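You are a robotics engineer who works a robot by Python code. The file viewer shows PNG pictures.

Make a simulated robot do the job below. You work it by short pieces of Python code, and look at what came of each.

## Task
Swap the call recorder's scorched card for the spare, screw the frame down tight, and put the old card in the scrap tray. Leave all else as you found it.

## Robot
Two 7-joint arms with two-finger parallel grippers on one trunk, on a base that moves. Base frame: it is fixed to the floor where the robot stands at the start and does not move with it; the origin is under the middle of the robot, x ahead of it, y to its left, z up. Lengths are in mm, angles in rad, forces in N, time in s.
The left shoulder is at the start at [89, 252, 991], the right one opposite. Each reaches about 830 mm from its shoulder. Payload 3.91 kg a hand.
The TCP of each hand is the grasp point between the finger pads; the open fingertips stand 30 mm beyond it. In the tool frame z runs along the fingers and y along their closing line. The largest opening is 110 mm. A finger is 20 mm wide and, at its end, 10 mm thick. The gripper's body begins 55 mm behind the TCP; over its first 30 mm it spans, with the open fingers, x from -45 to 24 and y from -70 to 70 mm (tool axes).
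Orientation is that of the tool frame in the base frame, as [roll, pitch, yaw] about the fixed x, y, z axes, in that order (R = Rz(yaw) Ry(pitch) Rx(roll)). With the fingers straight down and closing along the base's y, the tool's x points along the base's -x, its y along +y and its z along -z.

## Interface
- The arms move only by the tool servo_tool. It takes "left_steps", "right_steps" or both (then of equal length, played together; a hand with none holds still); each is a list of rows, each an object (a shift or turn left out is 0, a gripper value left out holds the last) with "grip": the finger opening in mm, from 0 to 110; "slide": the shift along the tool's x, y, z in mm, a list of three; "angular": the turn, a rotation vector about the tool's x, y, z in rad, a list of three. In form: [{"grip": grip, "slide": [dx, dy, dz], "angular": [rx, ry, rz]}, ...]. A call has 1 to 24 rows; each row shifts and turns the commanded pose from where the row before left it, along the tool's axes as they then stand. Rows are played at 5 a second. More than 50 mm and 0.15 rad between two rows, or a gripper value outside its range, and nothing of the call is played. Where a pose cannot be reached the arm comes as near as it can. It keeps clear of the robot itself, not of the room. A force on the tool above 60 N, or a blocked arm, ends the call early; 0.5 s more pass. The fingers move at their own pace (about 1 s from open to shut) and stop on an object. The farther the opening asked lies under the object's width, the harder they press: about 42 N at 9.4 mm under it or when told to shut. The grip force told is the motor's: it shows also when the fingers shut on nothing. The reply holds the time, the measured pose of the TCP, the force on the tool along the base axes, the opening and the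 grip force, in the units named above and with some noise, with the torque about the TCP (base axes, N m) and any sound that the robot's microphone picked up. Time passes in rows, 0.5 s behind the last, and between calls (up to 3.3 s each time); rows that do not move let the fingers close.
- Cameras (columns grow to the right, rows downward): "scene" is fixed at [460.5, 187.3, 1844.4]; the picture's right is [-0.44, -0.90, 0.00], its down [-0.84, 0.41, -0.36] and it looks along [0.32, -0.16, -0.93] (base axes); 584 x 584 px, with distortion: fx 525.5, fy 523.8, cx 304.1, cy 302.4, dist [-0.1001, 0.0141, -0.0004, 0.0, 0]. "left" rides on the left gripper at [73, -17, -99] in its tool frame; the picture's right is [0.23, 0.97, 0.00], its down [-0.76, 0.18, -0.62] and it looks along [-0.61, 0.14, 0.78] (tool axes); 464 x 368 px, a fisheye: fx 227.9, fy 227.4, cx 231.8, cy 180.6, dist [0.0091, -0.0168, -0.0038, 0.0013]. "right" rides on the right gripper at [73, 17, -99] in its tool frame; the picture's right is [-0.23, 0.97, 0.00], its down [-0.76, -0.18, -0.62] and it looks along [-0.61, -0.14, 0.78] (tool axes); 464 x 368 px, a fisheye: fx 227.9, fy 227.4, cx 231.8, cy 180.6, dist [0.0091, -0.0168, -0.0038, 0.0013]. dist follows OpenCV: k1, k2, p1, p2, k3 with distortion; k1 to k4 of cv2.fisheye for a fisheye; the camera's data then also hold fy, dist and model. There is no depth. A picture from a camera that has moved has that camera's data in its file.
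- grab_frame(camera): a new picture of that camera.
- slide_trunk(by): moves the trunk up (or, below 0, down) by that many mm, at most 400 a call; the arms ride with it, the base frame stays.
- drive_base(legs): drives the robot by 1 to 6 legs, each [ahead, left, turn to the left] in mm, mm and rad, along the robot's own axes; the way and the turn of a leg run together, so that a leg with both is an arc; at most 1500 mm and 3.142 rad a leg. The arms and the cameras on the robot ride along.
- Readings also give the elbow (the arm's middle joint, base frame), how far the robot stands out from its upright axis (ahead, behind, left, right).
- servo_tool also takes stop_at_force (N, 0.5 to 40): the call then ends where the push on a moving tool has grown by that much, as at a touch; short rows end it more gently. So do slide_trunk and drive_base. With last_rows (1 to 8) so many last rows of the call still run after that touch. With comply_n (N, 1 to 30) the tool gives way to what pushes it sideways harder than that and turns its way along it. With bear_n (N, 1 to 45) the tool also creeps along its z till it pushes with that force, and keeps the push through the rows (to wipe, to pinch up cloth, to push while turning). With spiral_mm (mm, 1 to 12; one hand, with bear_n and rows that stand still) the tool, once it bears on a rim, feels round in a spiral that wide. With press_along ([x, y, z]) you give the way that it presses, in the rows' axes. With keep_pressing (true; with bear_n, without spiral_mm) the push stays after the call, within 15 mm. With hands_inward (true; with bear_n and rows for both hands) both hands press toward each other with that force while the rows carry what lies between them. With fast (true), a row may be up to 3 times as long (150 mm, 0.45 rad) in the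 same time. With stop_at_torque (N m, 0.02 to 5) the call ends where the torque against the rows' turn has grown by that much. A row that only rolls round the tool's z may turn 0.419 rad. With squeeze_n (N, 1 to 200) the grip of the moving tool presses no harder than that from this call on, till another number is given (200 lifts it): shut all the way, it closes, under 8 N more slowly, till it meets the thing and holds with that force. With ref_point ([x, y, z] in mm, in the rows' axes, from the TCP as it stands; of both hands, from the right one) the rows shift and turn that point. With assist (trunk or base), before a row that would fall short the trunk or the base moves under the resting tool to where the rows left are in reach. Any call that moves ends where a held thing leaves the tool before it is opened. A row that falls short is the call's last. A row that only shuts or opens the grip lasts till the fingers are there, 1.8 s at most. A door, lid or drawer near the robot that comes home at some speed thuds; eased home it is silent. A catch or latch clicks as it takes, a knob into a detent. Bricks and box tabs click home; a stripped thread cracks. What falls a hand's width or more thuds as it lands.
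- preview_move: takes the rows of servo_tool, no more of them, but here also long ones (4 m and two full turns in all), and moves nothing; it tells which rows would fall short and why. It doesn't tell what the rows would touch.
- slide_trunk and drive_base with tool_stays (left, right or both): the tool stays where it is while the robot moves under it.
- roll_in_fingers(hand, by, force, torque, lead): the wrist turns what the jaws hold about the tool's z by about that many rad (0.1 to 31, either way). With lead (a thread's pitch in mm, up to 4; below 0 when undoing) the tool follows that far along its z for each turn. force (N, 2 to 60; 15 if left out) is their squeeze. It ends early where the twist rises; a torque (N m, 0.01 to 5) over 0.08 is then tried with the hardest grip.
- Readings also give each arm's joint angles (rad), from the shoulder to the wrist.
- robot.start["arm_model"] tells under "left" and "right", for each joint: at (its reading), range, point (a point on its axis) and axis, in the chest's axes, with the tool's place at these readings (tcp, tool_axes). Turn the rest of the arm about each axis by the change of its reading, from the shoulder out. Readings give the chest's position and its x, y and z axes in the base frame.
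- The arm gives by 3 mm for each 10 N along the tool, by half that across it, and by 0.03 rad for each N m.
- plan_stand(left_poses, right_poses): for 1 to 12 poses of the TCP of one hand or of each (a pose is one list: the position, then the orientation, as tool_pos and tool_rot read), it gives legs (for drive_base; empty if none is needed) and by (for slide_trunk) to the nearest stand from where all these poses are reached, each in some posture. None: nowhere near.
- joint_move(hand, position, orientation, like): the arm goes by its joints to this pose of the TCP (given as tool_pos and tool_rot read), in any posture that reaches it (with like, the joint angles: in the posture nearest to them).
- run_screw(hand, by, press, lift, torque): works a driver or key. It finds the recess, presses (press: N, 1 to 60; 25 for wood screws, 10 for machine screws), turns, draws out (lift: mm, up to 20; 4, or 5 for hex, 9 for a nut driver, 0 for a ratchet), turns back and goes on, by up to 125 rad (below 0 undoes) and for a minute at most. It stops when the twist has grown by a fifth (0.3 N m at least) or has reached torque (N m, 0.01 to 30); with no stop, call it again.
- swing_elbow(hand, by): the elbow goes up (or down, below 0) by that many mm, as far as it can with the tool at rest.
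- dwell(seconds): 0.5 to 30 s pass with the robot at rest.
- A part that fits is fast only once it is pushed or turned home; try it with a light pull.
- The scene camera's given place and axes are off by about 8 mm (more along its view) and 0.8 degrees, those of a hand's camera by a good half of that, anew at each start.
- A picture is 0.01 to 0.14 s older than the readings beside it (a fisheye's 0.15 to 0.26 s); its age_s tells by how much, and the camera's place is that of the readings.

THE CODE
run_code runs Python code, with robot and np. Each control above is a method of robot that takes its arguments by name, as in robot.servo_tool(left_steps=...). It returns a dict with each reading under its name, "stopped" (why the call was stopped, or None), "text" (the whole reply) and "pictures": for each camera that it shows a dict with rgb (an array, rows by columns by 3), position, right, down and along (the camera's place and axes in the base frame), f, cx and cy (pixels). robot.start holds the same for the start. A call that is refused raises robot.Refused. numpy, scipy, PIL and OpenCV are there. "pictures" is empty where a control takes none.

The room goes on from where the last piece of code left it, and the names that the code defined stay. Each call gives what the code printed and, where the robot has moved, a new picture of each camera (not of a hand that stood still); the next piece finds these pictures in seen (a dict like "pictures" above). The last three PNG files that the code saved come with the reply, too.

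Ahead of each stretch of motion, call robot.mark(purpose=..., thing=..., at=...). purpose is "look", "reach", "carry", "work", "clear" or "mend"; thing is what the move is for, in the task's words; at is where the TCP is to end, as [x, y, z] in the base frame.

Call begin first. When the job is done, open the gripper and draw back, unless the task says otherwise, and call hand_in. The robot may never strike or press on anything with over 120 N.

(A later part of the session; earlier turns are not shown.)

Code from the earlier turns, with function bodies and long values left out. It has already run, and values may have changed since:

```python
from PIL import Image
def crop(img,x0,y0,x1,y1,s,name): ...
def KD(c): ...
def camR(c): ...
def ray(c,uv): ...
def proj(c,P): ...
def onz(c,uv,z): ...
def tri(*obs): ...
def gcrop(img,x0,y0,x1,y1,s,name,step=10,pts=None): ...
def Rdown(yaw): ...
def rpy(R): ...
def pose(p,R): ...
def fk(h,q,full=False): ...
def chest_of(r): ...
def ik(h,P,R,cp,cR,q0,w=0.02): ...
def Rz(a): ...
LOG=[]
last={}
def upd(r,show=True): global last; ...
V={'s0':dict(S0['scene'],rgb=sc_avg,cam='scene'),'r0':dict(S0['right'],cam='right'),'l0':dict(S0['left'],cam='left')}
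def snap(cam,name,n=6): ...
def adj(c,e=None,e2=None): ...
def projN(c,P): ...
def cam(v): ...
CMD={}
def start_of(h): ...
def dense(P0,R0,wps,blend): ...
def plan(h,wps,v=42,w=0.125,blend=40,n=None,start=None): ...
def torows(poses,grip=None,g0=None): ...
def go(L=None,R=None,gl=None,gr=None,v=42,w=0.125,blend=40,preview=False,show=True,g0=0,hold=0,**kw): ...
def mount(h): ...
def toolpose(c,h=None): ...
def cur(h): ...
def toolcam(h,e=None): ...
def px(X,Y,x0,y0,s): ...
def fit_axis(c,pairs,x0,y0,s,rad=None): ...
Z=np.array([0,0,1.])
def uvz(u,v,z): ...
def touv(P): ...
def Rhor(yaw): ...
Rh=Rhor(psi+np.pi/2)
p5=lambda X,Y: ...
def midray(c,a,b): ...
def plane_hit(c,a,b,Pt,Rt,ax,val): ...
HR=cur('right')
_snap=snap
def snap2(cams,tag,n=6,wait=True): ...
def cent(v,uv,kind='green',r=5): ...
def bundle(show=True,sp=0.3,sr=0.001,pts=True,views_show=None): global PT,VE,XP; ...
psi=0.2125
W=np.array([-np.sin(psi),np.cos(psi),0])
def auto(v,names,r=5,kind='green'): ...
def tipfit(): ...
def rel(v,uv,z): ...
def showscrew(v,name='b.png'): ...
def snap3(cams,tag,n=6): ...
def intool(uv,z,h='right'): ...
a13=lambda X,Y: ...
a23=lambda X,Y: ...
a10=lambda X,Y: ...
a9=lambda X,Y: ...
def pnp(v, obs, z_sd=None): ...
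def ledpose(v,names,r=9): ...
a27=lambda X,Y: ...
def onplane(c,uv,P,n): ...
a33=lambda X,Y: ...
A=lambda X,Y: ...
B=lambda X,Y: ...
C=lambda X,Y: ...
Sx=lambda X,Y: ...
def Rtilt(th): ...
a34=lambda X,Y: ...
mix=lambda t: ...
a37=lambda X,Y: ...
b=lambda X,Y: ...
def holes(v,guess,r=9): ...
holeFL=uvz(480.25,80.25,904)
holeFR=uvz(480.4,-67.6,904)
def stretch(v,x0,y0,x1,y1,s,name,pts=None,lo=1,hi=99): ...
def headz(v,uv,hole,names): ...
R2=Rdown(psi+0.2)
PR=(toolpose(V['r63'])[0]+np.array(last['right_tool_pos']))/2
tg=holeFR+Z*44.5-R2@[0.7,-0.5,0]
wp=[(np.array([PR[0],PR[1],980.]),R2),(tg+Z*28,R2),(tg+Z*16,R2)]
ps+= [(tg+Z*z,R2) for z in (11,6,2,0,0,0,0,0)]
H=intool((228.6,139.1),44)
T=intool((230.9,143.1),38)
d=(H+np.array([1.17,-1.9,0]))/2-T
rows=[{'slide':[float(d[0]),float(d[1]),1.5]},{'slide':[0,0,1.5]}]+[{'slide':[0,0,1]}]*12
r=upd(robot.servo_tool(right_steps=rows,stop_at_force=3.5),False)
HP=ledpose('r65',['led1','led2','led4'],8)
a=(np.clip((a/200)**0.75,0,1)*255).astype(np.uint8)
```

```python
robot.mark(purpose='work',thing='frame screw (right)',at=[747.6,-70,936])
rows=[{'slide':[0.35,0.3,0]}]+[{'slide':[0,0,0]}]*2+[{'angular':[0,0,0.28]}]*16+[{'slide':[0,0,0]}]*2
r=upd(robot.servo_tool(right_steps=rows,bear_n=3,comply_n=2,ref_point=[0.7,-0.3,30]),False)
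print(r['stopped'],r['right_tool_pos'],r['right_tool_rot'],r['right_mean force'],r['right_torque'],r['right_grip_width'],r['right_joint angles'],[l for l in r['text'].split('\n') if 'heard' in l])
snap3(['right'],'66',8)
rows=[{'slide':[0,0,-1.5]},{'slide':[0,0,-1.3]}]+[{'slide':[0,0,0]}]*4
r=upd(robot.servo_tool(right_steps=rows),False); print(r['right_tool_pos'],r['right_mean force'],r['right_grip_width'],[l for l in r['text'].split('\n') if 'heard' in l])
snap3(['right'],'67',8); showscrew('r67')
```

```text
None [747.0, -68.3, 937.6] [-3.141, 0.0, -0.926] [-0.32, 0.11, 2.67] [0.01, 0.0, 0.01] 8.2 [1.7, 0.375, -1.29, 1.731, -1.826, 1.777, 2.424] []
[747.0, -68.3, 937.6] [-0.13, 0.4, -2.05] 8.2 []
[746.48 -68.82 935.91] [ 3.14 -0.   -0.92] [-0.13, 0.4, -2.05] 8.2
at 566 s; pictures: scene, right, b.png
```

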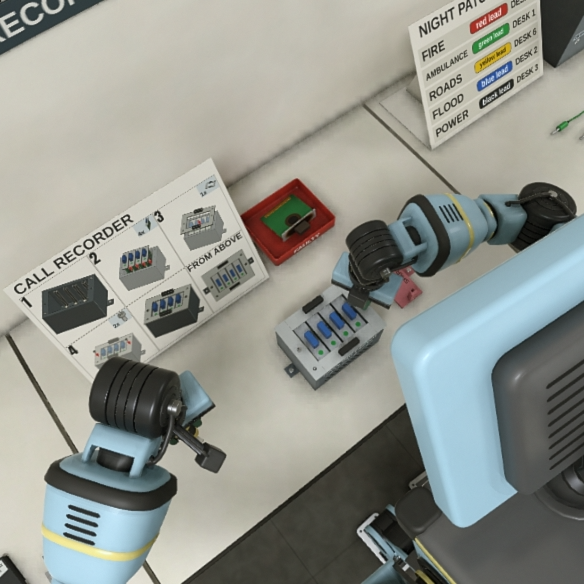

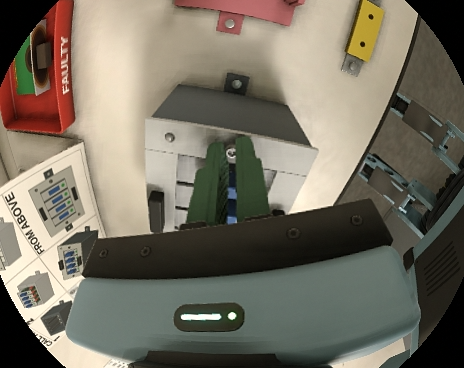

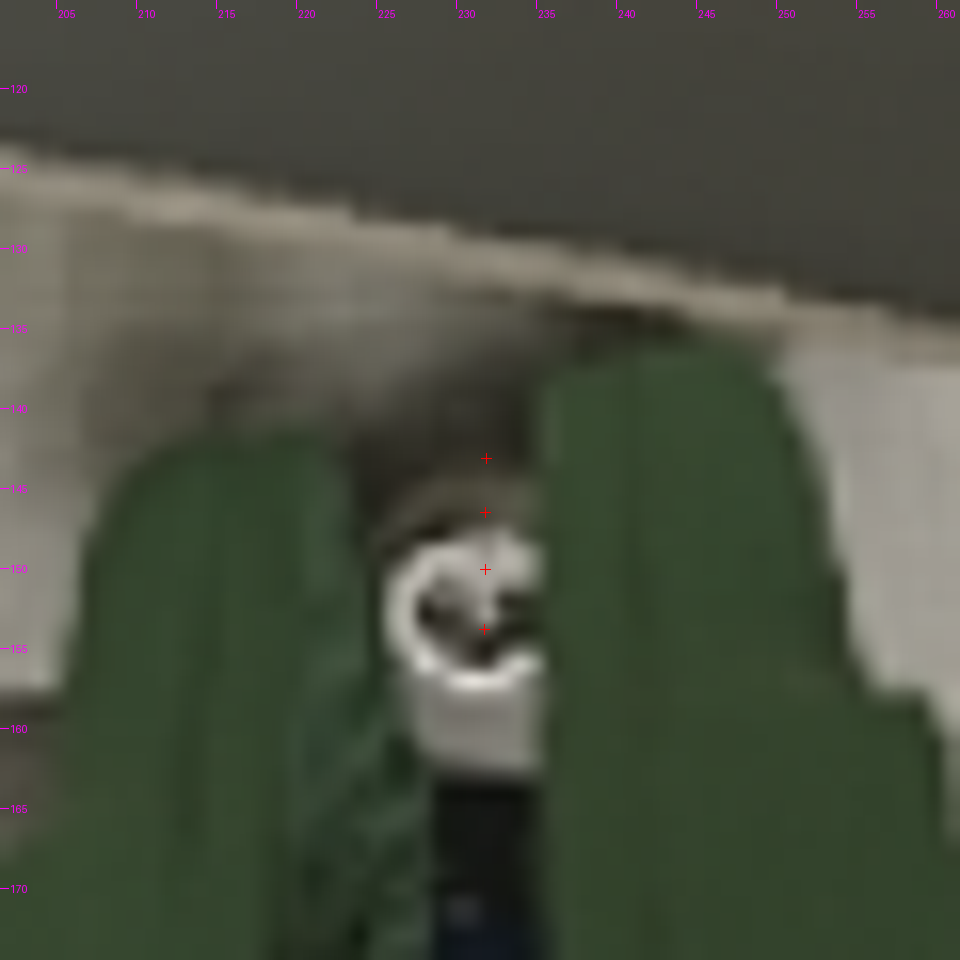

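```python
r=upd(robot.servo_tool(right_steps=[{'grip':15},{'slide':[0.5,0,0.5]}]),False); print(r['right_tool_pos'])
r=upd(robot.roll_in_fingers(hand='right',by=25,force=15,lead=0.7),False); print(r['text'][-60:],'|',r['stopped'],r['right_tool_pos'],r['right_grip_width'],r['right_joint angles'])
snap2(['right'],'68'); showscrew('r68')
```

```text
[748.1, -70.4, 939.3]
 [0.4062, 0.0847, 0.9098]]
fingers rolled: 19.024
strokes: 7 | None [746.9, -69.6, 935.7] 14.7 [1.569, 0.339, -1.131, 1.737, -1.943, 1.892, 2.562]
[747.11 -70.86 935.91] [-3.14  0.01 -1.11] [-0.02, 0.11, 0.16] 14.7
at 627 s; pictures: scene, right, b.png
```

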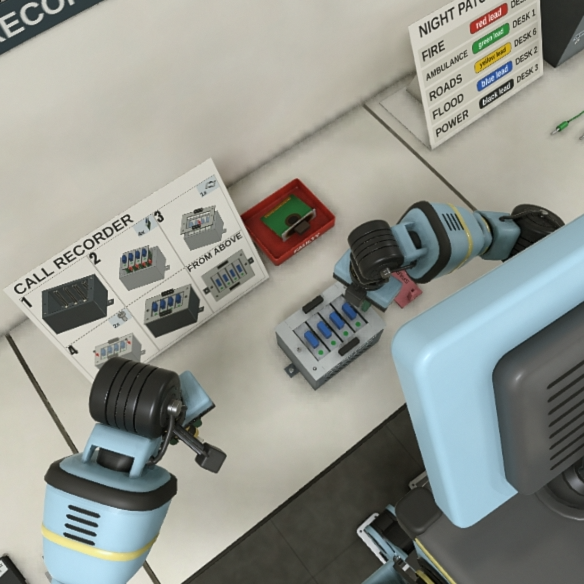

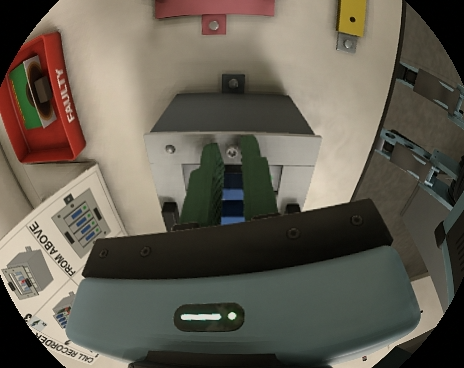

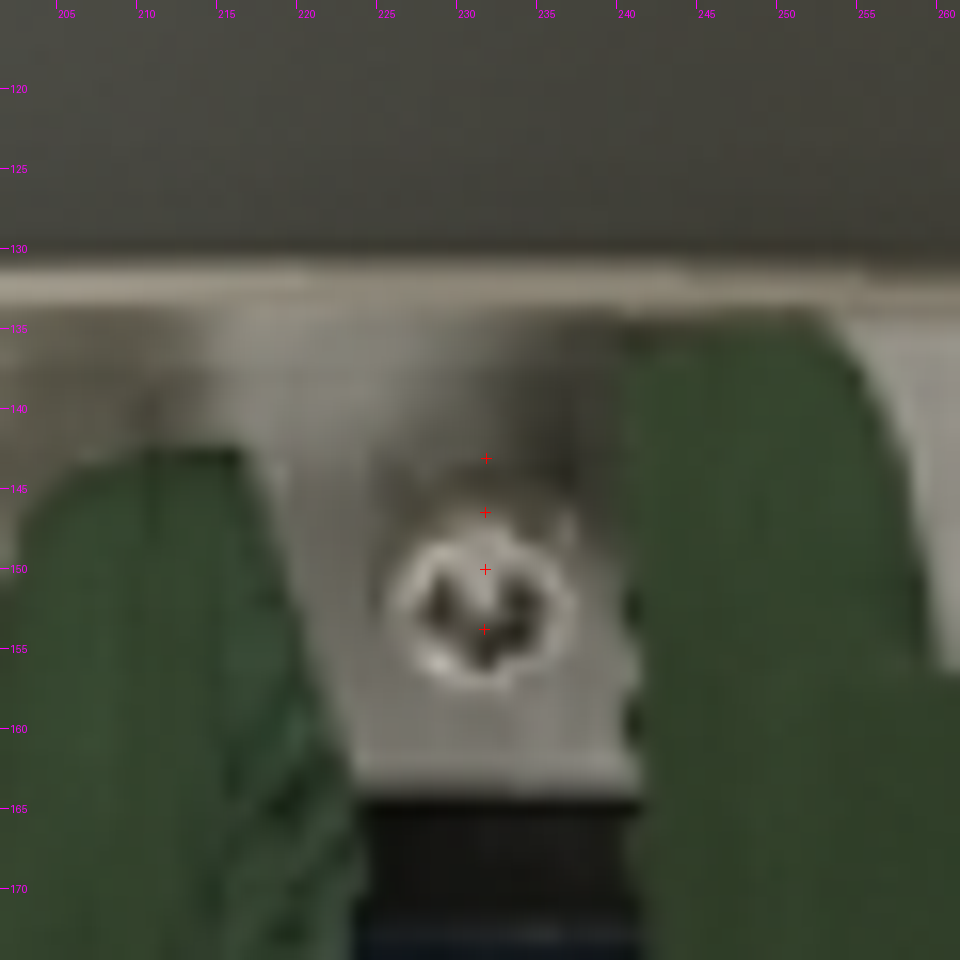

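```python
snap3(['right','scene','left'],'z0')
for k in ['rz0','sz0','lz0']:
    print(k, V[k].keys())
Image.fromarray(V['rz0']['rgb']).resize((928,736),Image.BICUBIC).save('r.png')
Image.fromarray(V['sz0']['rgb']).resize((1168,1168),Image.BICUBIC).save('s.png')
Image.fromarray(V['lz0']['rgb']).resize((928,736),Image.BICUBIC).save('l.png')
for r in LOG[-8:]:
    print(r['time_s'], r.get('stopped'), r.get('fingers rolled'), r.get('strokes'), r['right_tool_pos'], r['right_tool_rot'], r['right_joint angles'][-1])
```

```text
rz0 dict_keys(['position', 'right', 'down', 'along', 'f', 'cx', 'cy', 'fy', 'dist', 'model', 'age_s', 'rgb', 'cam', 'sd'])
sz0 dict_keys(['position', 'right', 'down', 'along', 'f', 'cx', 'cy', 'fy', 'dist', 'model', 'age_s', 'rgb', 'cam', 'sd'])
lz0 dict_keys(['position', 'right', 'down', 'along', 'f', 'cx', 'cy', 'fy', 'dist', 'model', 'age_s', 'rgb', 'cam', 'sd'])
556.7 None None None [748.6, -67.5, 947.7] [3.14, -0.004, -2.73] -2.028
559.5 stopped in row 11 (right hand): the force on the tool changed by as much as was asked; the commanded pose now lies on the row's line, as far along as the tool got None None [747.5, -69.9, 938.7] [3.138, -0.005, -2.73] -2.033
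560.0 None None None [747.5, -69.9, 938.7] [3.138, -0.005, -2.73] -2.033
564.4 None None None [747.0, -68.3, 937.6] [-3.141, 0.0, -0.926] 2.424
565.7 None None None [747.0, -68.3, 937.6] [3.14, -0.003, -0.922] 2.424
566.8 None None None [748.1, -70.4, 939.3] [3.14, -0.003, -0.923] 2.423
626.6 None 19.024 7 [746.9, -69.6, 935.7] [-3.137, 0.006, -1.112] 2.562
627.1 None None None [747.0, -69.6, 935.8] [-3.137, 0.006, -1.112] 2.562
at 627 s; pictures: r.png, s.png, l.png
```

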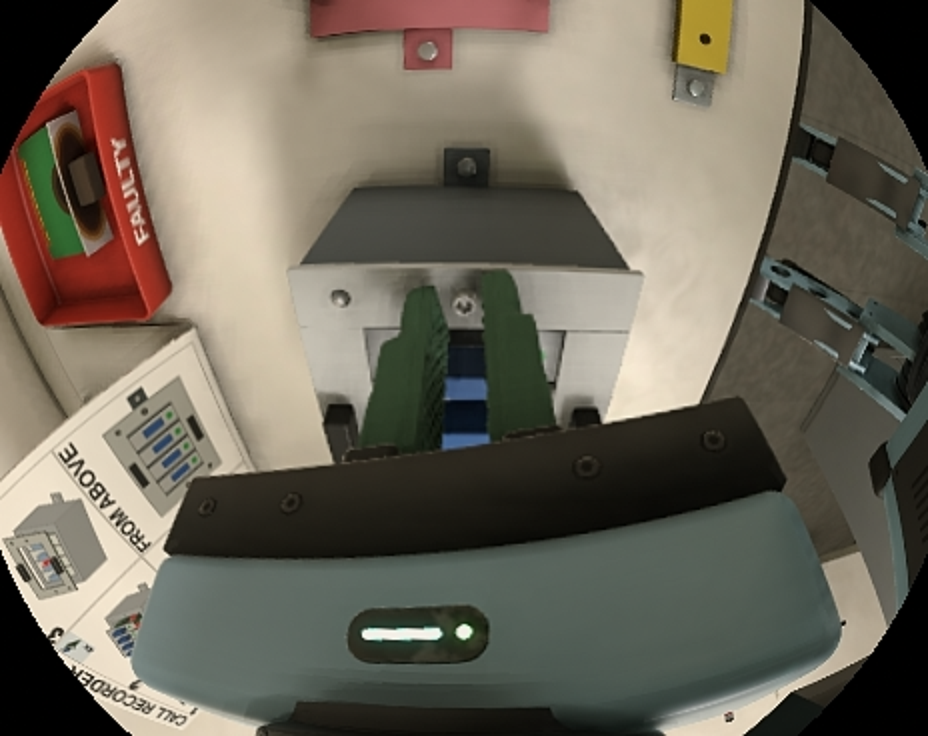

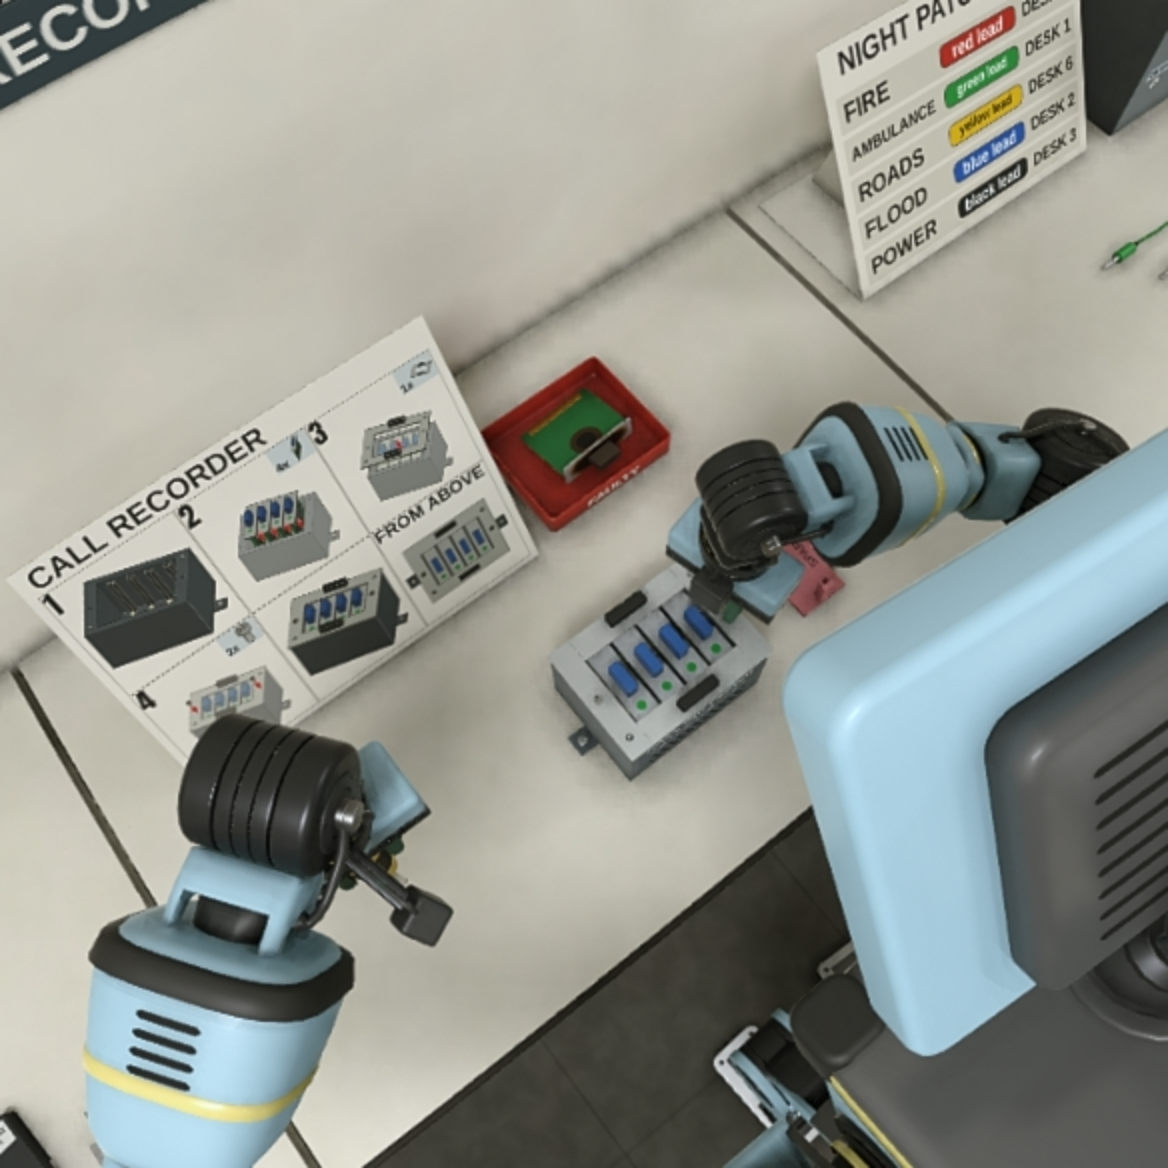

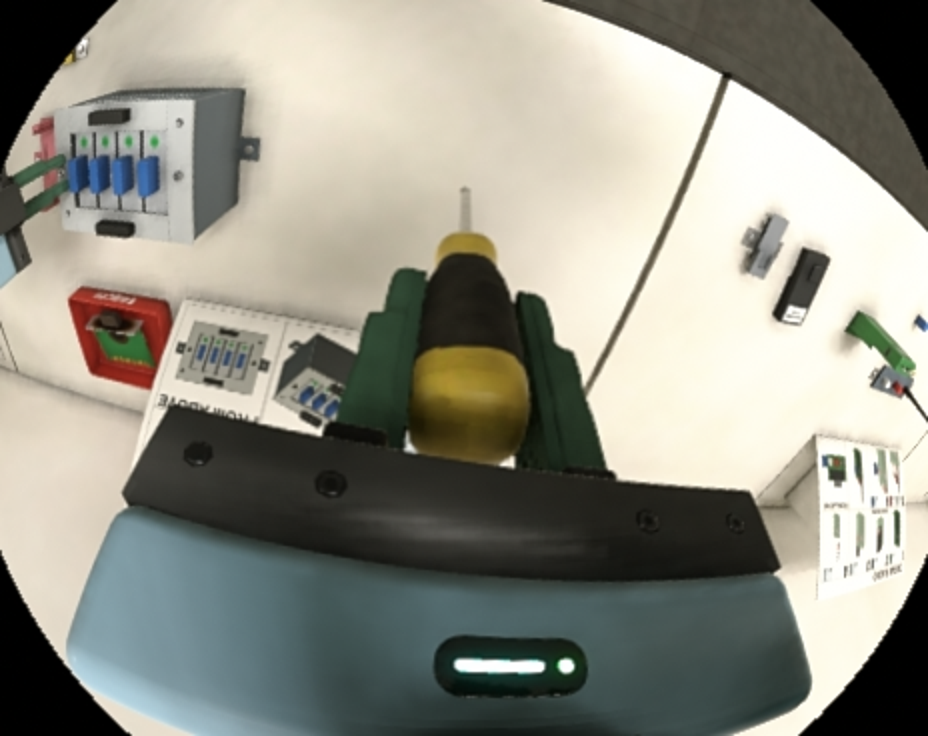

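```python
robot.mark(purpose='work',thing='right frame screw',at=[747.0,-69.6,935.4])
r=upd(robot.roll_in_fingers(hand='right',by=8.4,force=15,lead=0.3))
snap2(['right'],'z1')
gcrop(V['rz1']['rgb'],180,110,290,200,8,'r.png')
```

```text
time_s: 672.7
left_tool_pos: [629.7, 291.5, 1130.4]
left_tool_rot: [-3.141, -0.007, -2.924]
left_wrist_force: [0.7, -0.6, -0.7]
left_mean force: [0.11, 0.14, -0.67]
left_torque: [-0.02, -0.02, 0.03]
left_grip_width: 28.7
left_finger_force: 42.3
left_joint angles: [2.344, 1.058, -1.501, 1.923, -1.271, 1.857, -2.215]
left_elbow: [390.9, 460.4, 1226.0]
right_tool_pos: [749.2, -69.1, 935.8]
right_tool_rot: [3.138, 0.004, 0.114]
right_wrist_force: [0.3, 0.7, -0.1]
right_mean force: [-0.09, -0.12, 0.09]
right_torque: [-0.02, -0.01, 0.0]
right_grip_width: 15.2
right_finger_force: 0.1
right_joint angles: [1.655, 0.365, -1.243, 1.726, -1.861, 1.812, 1.363]
right_elbow: [694.4, -367.5, 1060.7]
trunk travel left (down, up): [-421.0, 93.0]
robot x, y, heading: [263.8, -105.2, 0.206]
stands out: [578.0, 282.0, 596.0, 413.0]
chest position: [304.8, -95.6, 1168.9]
chest axes: [[0.8907, 0.1856, -0.415], [-0.204, 0.979, 0.0], [0.4062, 0.0847, 0.9098]]
fingers rolled: 7.697
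strokes: 6
stopped: it turns too hard, or the strokes slip, at about 0.17 N m
at 673 s; pictures: scene, right, r.png
```

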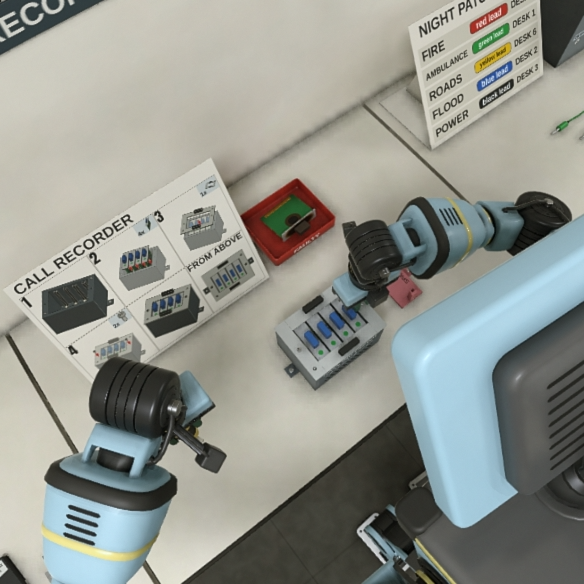

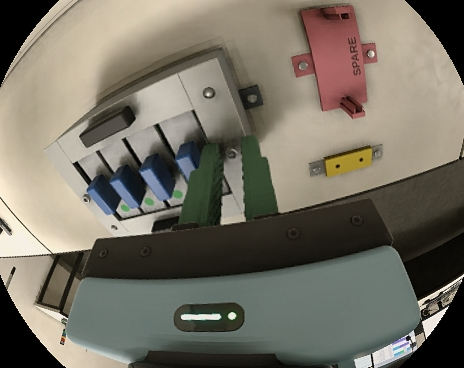

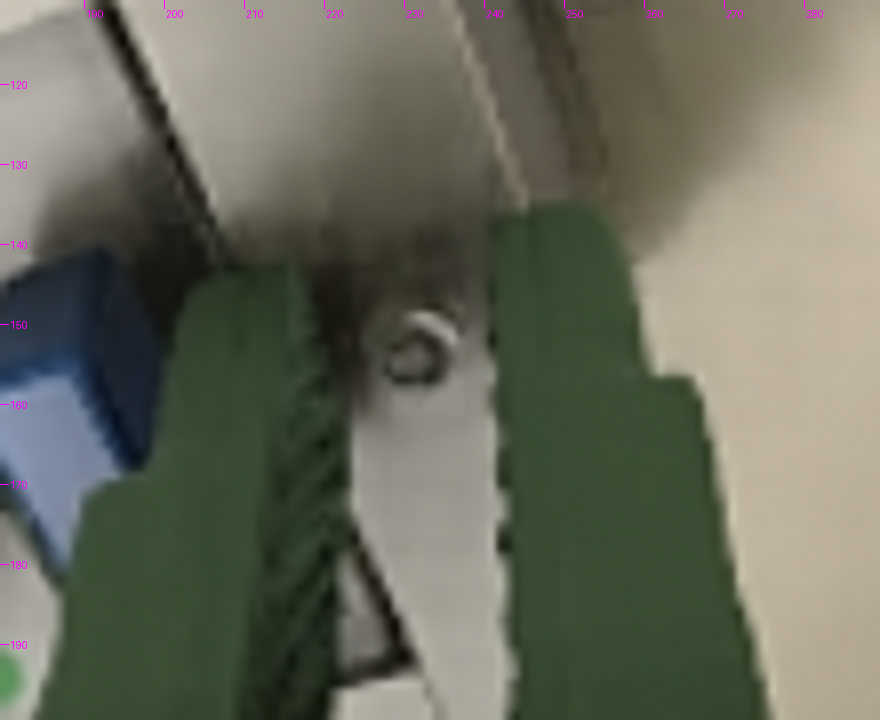

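```python
for r in LOG:
    if r['time_s']<330 and 'right_joint angles' in r and abs(r['right_tool_pos'][2]-1075)<12:
        print(r['time_s'], r['right_tool_pos'], r['right_tool_rot'], r['right_joint angles'], r['right_grip_width'], '| L', r['left_tool_pos'], r['left_tool_rot'], r['left_joint angles'][-1], r['left_grip_width'])
print([ (r['time_s'], r.get('turned'), r.get('stopped'), r['left_tool_pos'], r['left_tool_rot'], r['left_joint angles'][-1]) for r in LOG if r.get('turned') is not None])
print(last["left joints allow a turn about the tool's z of"])
am=robot.start['arm_model']
print(am['left'].keys() if hasattr(am['left'],'keys') else am['left'])
TIP=np.array([0.1,0.9,172.3])
Pr,Rr=cur('right')
WAIT=HR[0]-W*215
print(Pr,WAIT,touv(WAIT))
go(R=[(Pr+Z*60,Rr),(WAIT,Rh)],preview=True)
RL1=Rdown(psi+1.6)
PL1=np.r_[holeFL[:2],945]-RL1@TIP
go(L=[(PL1,RL1)],preview=True)
```

```text
16.8 [741.0, -51.8, 1074.2] [1.827, -1.564, 3.096] [1.648, 0.845, -1.351, 1.881, -0.278, 0.569, -1.534] 26.4 | L [740.1, -31.7, 1220.3] [-3.141, -0.001, -2.936] -1.958 59.7
18.3 [741.0, -51.6, 1073.8] [1.923, -1.563, 3.001] [1.644, 0.843, -1.351, 1.878, -0.279, 0.571, -1.538] 26.4 | L [739.4, -38.1, 1134.0] [3.095, 0.015, -2.927] -1.861 59.7
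19.4 [741.0, -51.7, 1073.8] [1.923, -1.563, 3.001] [1.642, 0.843, -1.351, 1.878, -0.278, 0.571, -1.538] 26.4 | L [738.6, -37.4, 1134.9] [3.09, 0.008, -2.926] -1.861 28.7
20.0 [741.0, -51.7, 1073.9] [1.908, -1.563, 3.015] [1.642, 0.843, -1.351, 1.878, -0.278, 0.571, -1.538] 44.5 | L [738.7, -37.5, 1134.4] [3.09, 0.008, -2.926] -1.861 28.7
21.5 [759.5, -133.5, 1076.2] [1.916, -1.564, 3.007] [1.618, 1.028, -1.302, 1.861, -0.202, 0.771, -1.59] 44.5 | L [738.7, -37.5, 1134.7] [3.09, 0.008, -2.926] -1.861 28.7
22.0 [759.4, -133.2, 1076.1] [1.933, -1.563, 2.995] [1.618, 1.026, -1.304, 1.861, -0.202, 0.77, -1.59] 44.5 | L [738.7, -37.5, 1134.5] [3.09, 0.008, -2.926] -1.861 28.7
[(82.0, -9.303, None, [745.6, -68.7, 1084.2], [-3.136, -0.003, 1.595], 2.62), (134.9, -8.971, None, [715.9, 74.4, 1079.9], [-3.139, 0.0, -2.27], -1.173)]
[0.698, -5.236]
dict_keys(['at', 'range', 'point', 'axis', 'slides', 'tcp', 'tool_axes'])
[747.56 -70.   933.84] [ 787.31 -261.46 1074.69] [ 478.78 -263.15 1074.69]
20 rows; every row is in reach
15 rows; every row is in reach
at 673 s; pictures: scene
```

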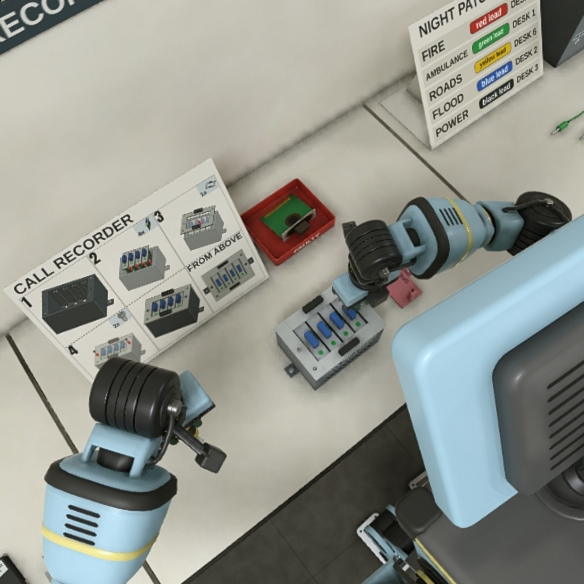

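```python
RL1=Rdown(psi+2.3)
PL1=np.r_[holeFL[:2],942]-RL1@TIP
robot.mark(purpose='carry',thing='screwdriver to the left frame screw',at=[float(x) for x in PL1])
Pr,Rr=cur('right')
r=go(L=[(PL1,RL1)],R=[(Pr+Z*70,Rr),(WAIT,Rh)],gr=44,g0=5,hold=3)
snap3(['left','right','scene'],'z2')
Image.fromarray(V['lz2']['rgb']).resize((928,736),Image.BICUBIC).save('l.png')
gcrop(V['lz2']['rgb'],200,60,270,130,12,'lc.png')
```

```text
left n 23 pos [ 716.98   77.67 1114.89] err [0.2  2.35 0.59] rot err mrad [-5.49 -0.76  3.83] F [0.3, 0.8, -0.1] T [0.02, -0.01, 0.0] grip 28.7 41.8 q [2.445, 0.429, -1.721, 1.67, -1.164, 1.571, 0.379]
right n 23 pos [ 787.75 -261.59 1075.66] err [ 0.44 -0.14  0.97] rot err mrad [ 4.32 -0.26  4.71] F [-0.4, -0.8, 0.7] T [0.01, -0.03, 0.0] grip 44.2 0.0 q [1.07, 1.051, -0.559, 1.67, -0.461, 1.223, -1.382]
stopped: None | t 677.9 | extra: ['left_mean force: [0.07, -0.36, -0.35]', 'right_mean force: [-0.31, -0.19, -0.22]', "left joints allow a turn about the tool's z of: [3.491, -2.967]", "right joints allow a turn about the tool's z of: [4.712, -2.094]"]
at 678 s; pictures: scene, right, left, l.png, lc.png
```

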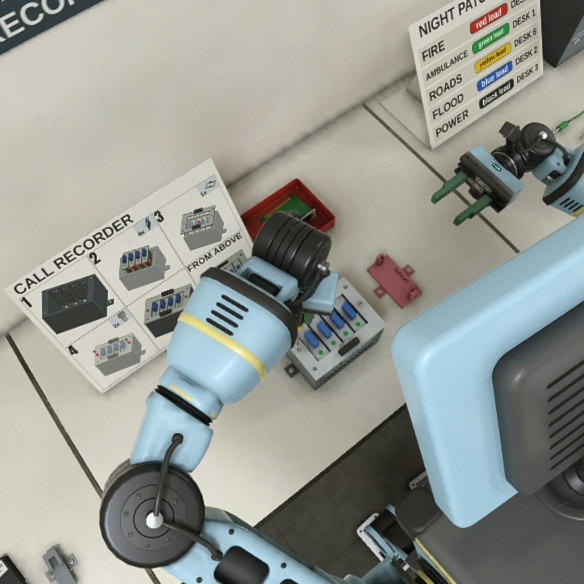

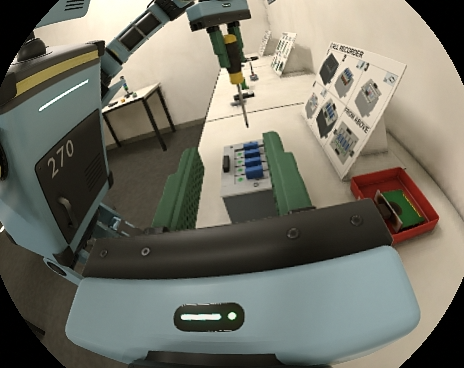

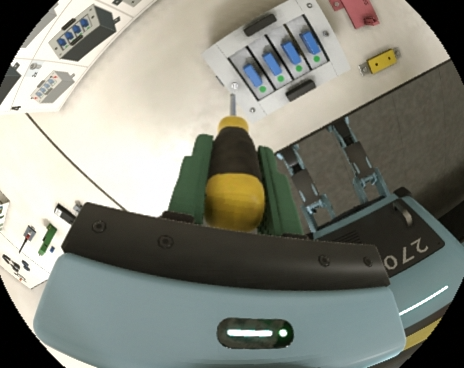

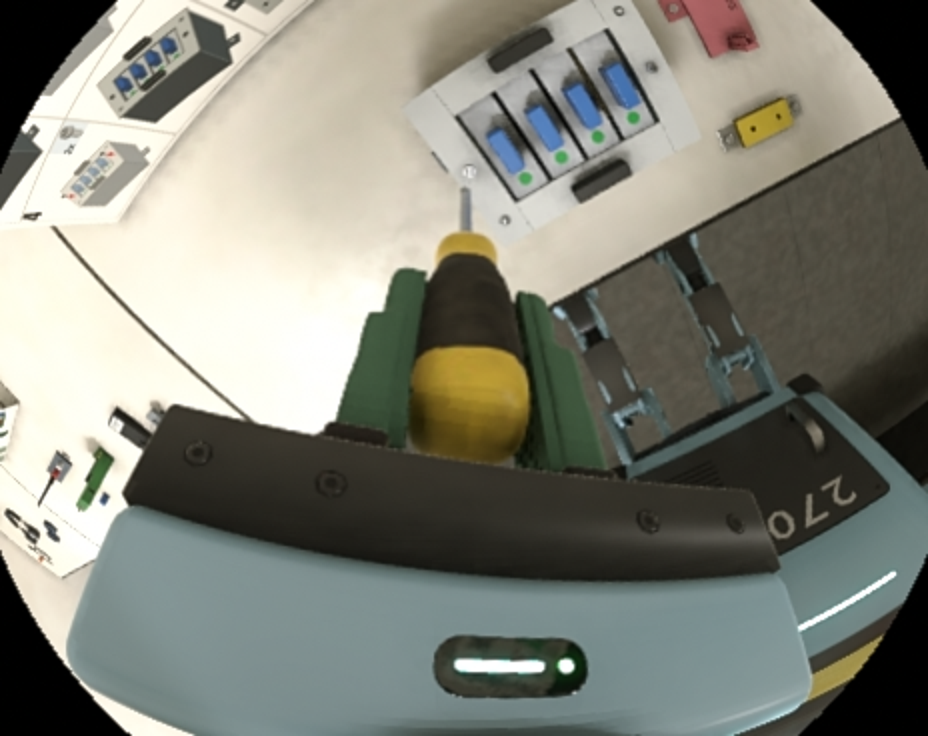

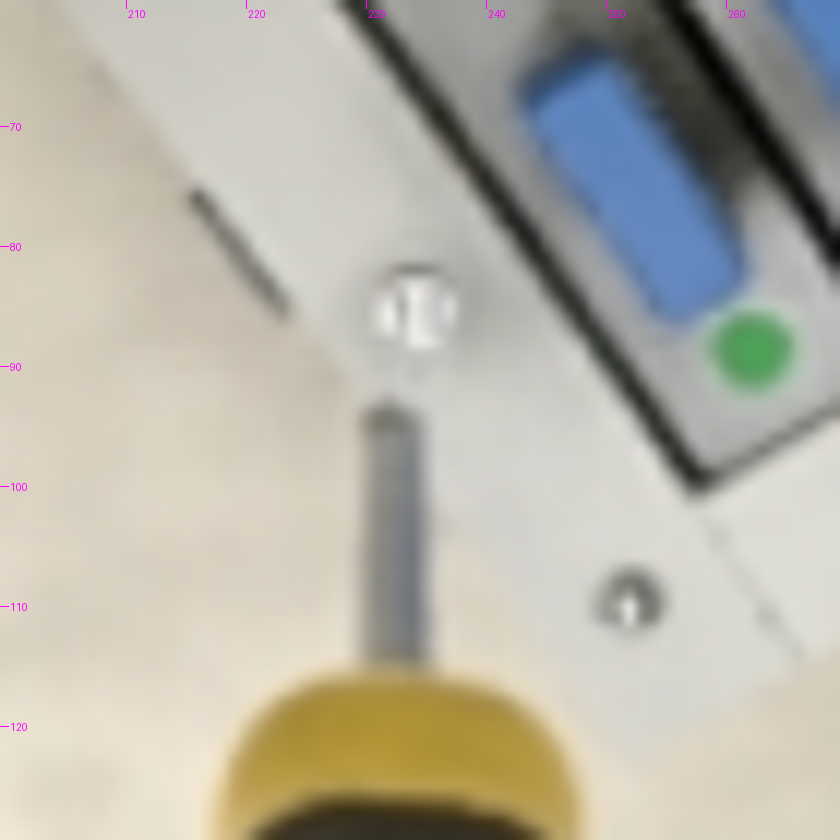

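```python
PL,RLc=toolpose(V['lz2'],'left')
zt=PL[2]-907.5
hd=intool([234.3,85.2],zt,'left'); print('head in tool',hd, 'world',PL+RLc@hd)
print('tip proj',projN(toolcam('left'),[TIP,TIP-[0,0,30],TIP-[0,0,60],TIP-[0,0,90]]))
print('tip from px',intool([232.2,93.2],172.3,'left'), intool([232.7,113],110,'left'))
print('holeFL',holeFL,'cmd tip', PL1+RL1@TIP,'meas tip',PL+RLc@TIP)
print(last['left_tool_pos'],last['left_tool_rot'])
gcrop(V['rz2']['rgb'],205,70,285,200,7,'rc.png',pts=projN(adj(V['rz2']),[PL+RLc@TIP,np.r_[holeFL[:2],907.5],np.r_[holeFR[:2],907.5]]))
```

```text
head in tool [  0.8    2.44 207.39] world [716.35  74.08 907.52]
tip proj [[233.17  92.41]
 [233.26  99.84]
 [233.38 109.13]
 [233.52 121.  ]]
tip from px [ -1.18  -0.02 172.3 ] [ -3.24   1.   110.  ]
holeFL [716.32  74.53 904.  ] cmd tip [716.32  74.53 942.  ] meas tip [716.66  75.93 942.6 ]
[717.6, 77.3, 1114.7] [3.139, -0.003, -0.627]
at 678 s; pictures: rc.png
```

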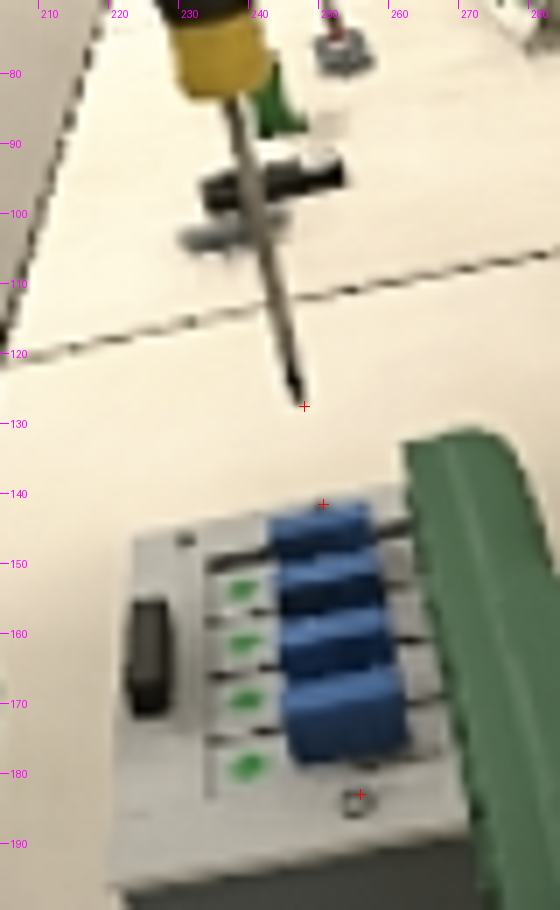

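```python
snap3(['left'],'z3')
PL,RLc=toolpose(V['lz3'],'left'); print(PL,rpy(RLc), PL1)
gcrop(V['lz3']['rgb'],212,70,256,120,18,'lc.png',step=5)
g=V['lz3']['rgb'].astype(float).mean(2)
np.set_printoptions(linewidth=200)
print(np.round(g[79:100,226:241]).astype(int))
```

```text
[ 716.98   77.67 1114.89] [ 3.14 -0.   -0.63] [ 716.77   75.32 1114.3 ]
[[205 205 203 203 202 199 196 192 187 185 183 181 180 184 185]
 [204 204 205 204 200 196 192 191 190 186 181 178 177 180 185]
 [204 204 204 202 197 193 189 185 183 180 177 176 174 174 181]
 [204 203 203 196 191 182 165 141 134 140 154 169 172 170 177]
 [205 203 199 193 187 175 167 189 203 198 177 161 168 167 171]
 [206 201 196 190 185 189 194 187 231 212 189 187 169 164 168]
 [204 199 194 190 185 203 221 173 225 207 197 211 172 165 169]
 [200 196 193 190 186 209 233 187 226 212 198 204 171 168 172]
 [196 196 196 190 187 201 217 198 231 217 196 188 172 171 175]
 [191 196 198 193 187 186 189 194 226 225 207 186 176 176 180]
 [186 191 198 197 193 190 189 190 195 195 192 188 182 182 187]
 [185 185 194 199 195 190 190 194 188 191 193 190 186 189 191]
 [182 182 187 195 198 196 196 198 190 194 200 198 195 195 196]
 [185 185 188 194 198 194 189 200 199 201 202 200 199 200 199]
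 [188 187 191 194 187 171 159 178 194 202 203 203 203 204 204]
 [189 189 193 187 155 127 123 137 161 188 203 205 204 206 205]
 [191 193 196 185 145 118 120 121 141 178 204 205 205 206 205]
 [194 195 197 189 159 137 136 131 138 176 204 205 205 206 206]
 [196 196 199 194 167 145 139 133 135 173 204 205 206 206 206]
 [198 198 200 197 169 145 137 131 134 173 205 205 206 207 207]
 [199 198 200 196 167 142 133 127 130 173 206 206 206 207 206]]
at 678 s; pictures: lc.png
```

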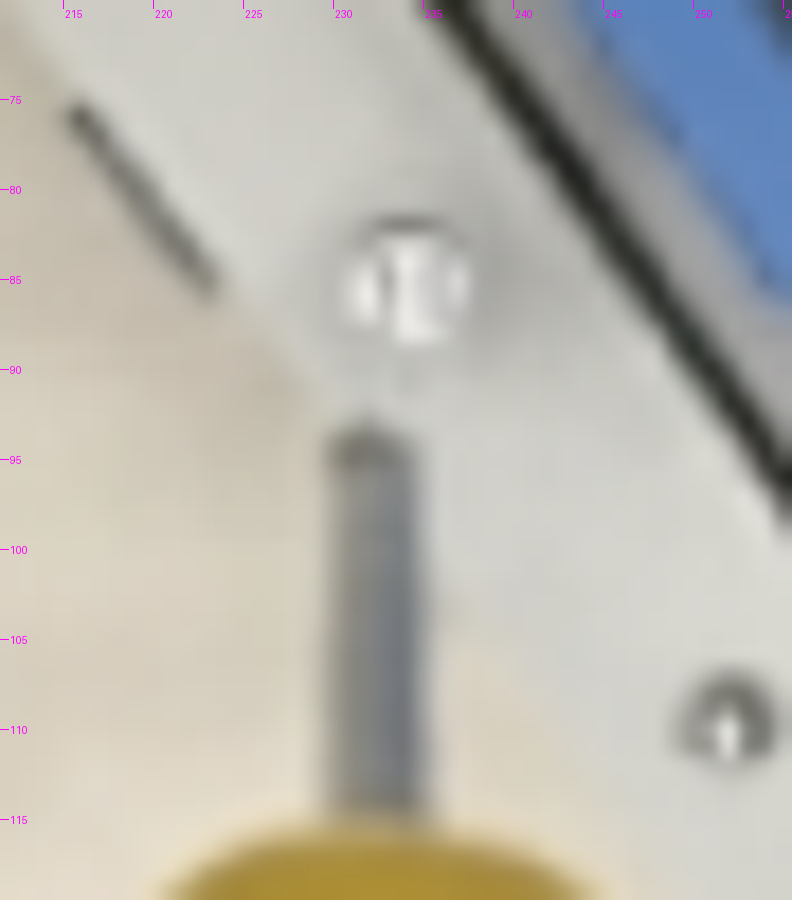

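```python
tp=intool([232.2,92.6],172.3,'left'); print('tip',tp)
TIP=np.array([tp[0],tp[1],172.3])
hd=intool([234.2,85.5],PL[2]-907.5,'left'); HW=PL+RLc@hd; print(hd,HW)
PL2=np.r_[HW[:2],914.5]-RL1@TIP
robot.mark(purpose='reach',thing='left frame screw with the screwdriver',at=[float(x) for x in PL2])
r=go(L=[(PL2,RL1)],v=8,hold=3)
snap3(['left'],'z4')
PL,RLc=toolpose(V['lz4'],'left')
gcrop(V['lz4']['rgb'],212,70,256,120,18,'lc.png',step=5,pts=projN(toolcam('left'),[TIP,TIP+[0,0,7]]))
```

```text
tip [ -0.41  -0.2  172.3 ]
[  0.34   2.41 207.39] [716.    74.37 907.51]
left n 9 pos [ 717.24   71.44 1085.25] err [ 1.02 -2.52 -1.55] rot err mrad [7.42 0.43 0.92] F [0.1, 0.6, -1.4] T [-0.01, 0.0, -0.02] grip 28.7 42.7 q [2.405, 0.417, -1.745, 1.698, -1.206, 1.532, 0.408]
stopped: None | t 679.8 | extra: ['left_mean force: [0.13, -0.2, -1.25]', 'right_mean force: [0.24, -0.05, 0.2]', "left joints allow a turn about the tool's z of: [3.491, -2.967]"]
at 680 s; pictures: scene, right, left, lc.png
```

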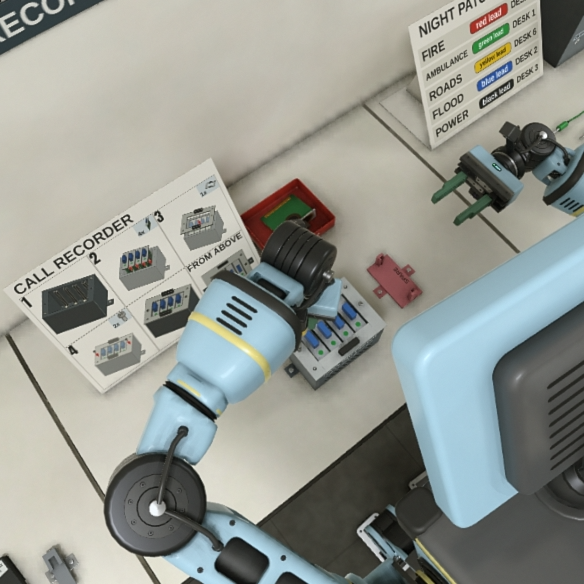

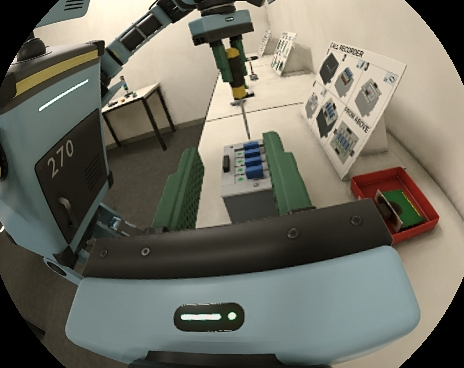

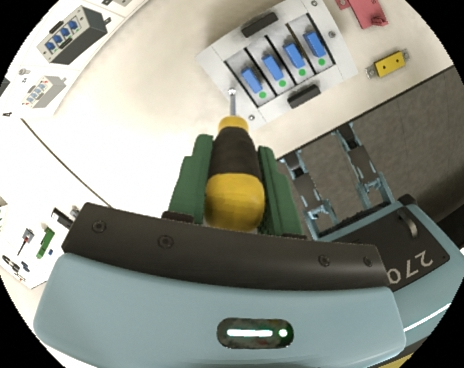

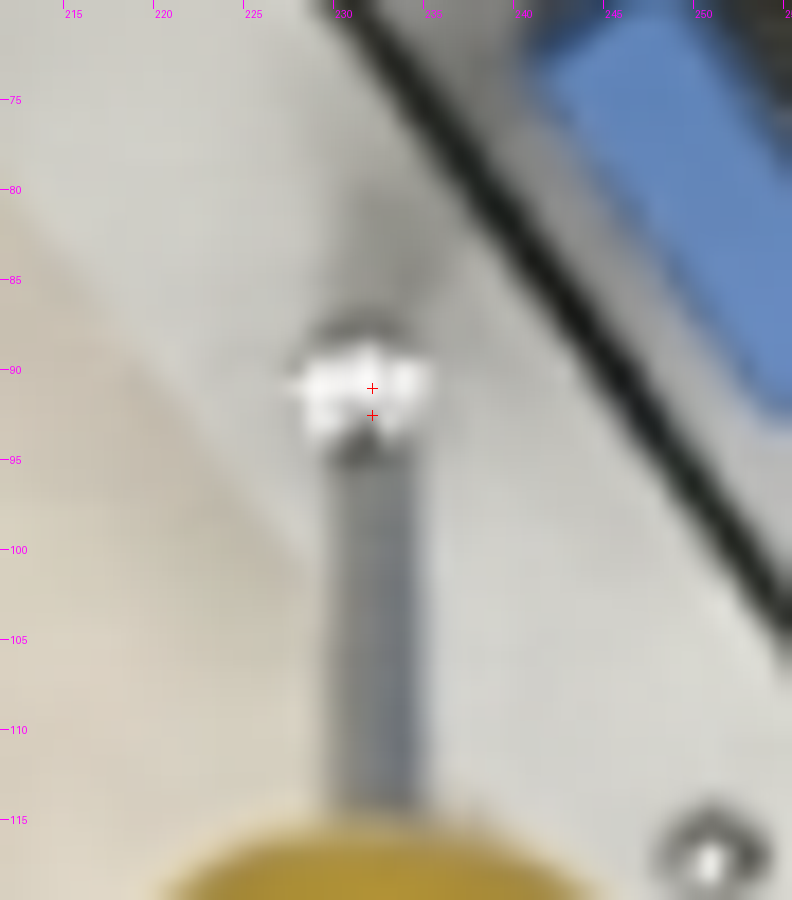

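```python
for r in LOG:
    if r.get('turned') is not None or r.get('fingers rolled') is not None:
        print(r['time_s'],[l for l in r['text'].split('\n') if l.split(':')[0] not in robot.start], r['left_torque'])
gcrop(V['sz0']['rgb'],0,150,280,400,4,'sheet.png',step=50)
```

```text
82.0 ['turned: -9.303'] [-0.03, 0.03, 0.0]
134.9 ['turned: -8.971'] [-0.01, 0.02, -0.01]
205.7 ['left_mean force: [-0.16, 0.01, -0.87]', 'right_mean force: [-0.13, -0.08, 0.06]', 'fingers rolled: -16.406', 'strokes: 6'] [0.01, -0.01, 0.0]
220.8 ['fingers rolled: -3.142', 'strokes: 2'] [0.02, 0.01, -0.02]
298.3 ['left_mean force: [0.01, 0.31, -0.63]', 'right_mean force: [-0.17, -0.15, 0.11]', 'fingers rolled: -16.581', 'strokes: 6'] [0.02, 0.02, 0.02]
324.5 ['fingers rolled: -6.283', 'strokes: 3'] [0.03, -0.01, 0.02]
492.7 ['left_mean force: [-0.17, -0.02, -0.79]', 'right_mean force: [-0.13, -0.03, -0.19]', 'fingers rolled: 19.024', 'strokes: 7'] [0.01, -0.04, -0.02]
542.7 ['left_mean force: [-0.01, -0.25, -0.66]', 'right_mean force: [0.11, -0.25, -0.26]', 'fingers rolled: 13.998', 'strokes: 6'] [-0.02, -0.02, 0.01]
626.6 ['left_mean force: [0.13, 0.19, -0.79]', 'right_mean force: [0.18, 0.15, -0.24]', 'fingers rolled: 19.024', 'strokes: 7'] [0.0, -0.01, -0.01]
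672.7 ['left_mean force: [0.11, 0.14, -0.67]', 'right_mean force: [-0.09, -0.12, 0.09]', 'fingers rolled: 7.697', 'strokes: 6'] [-0.02, -0.02, 0.03]
at 680 s; pictures: sheet.png
```

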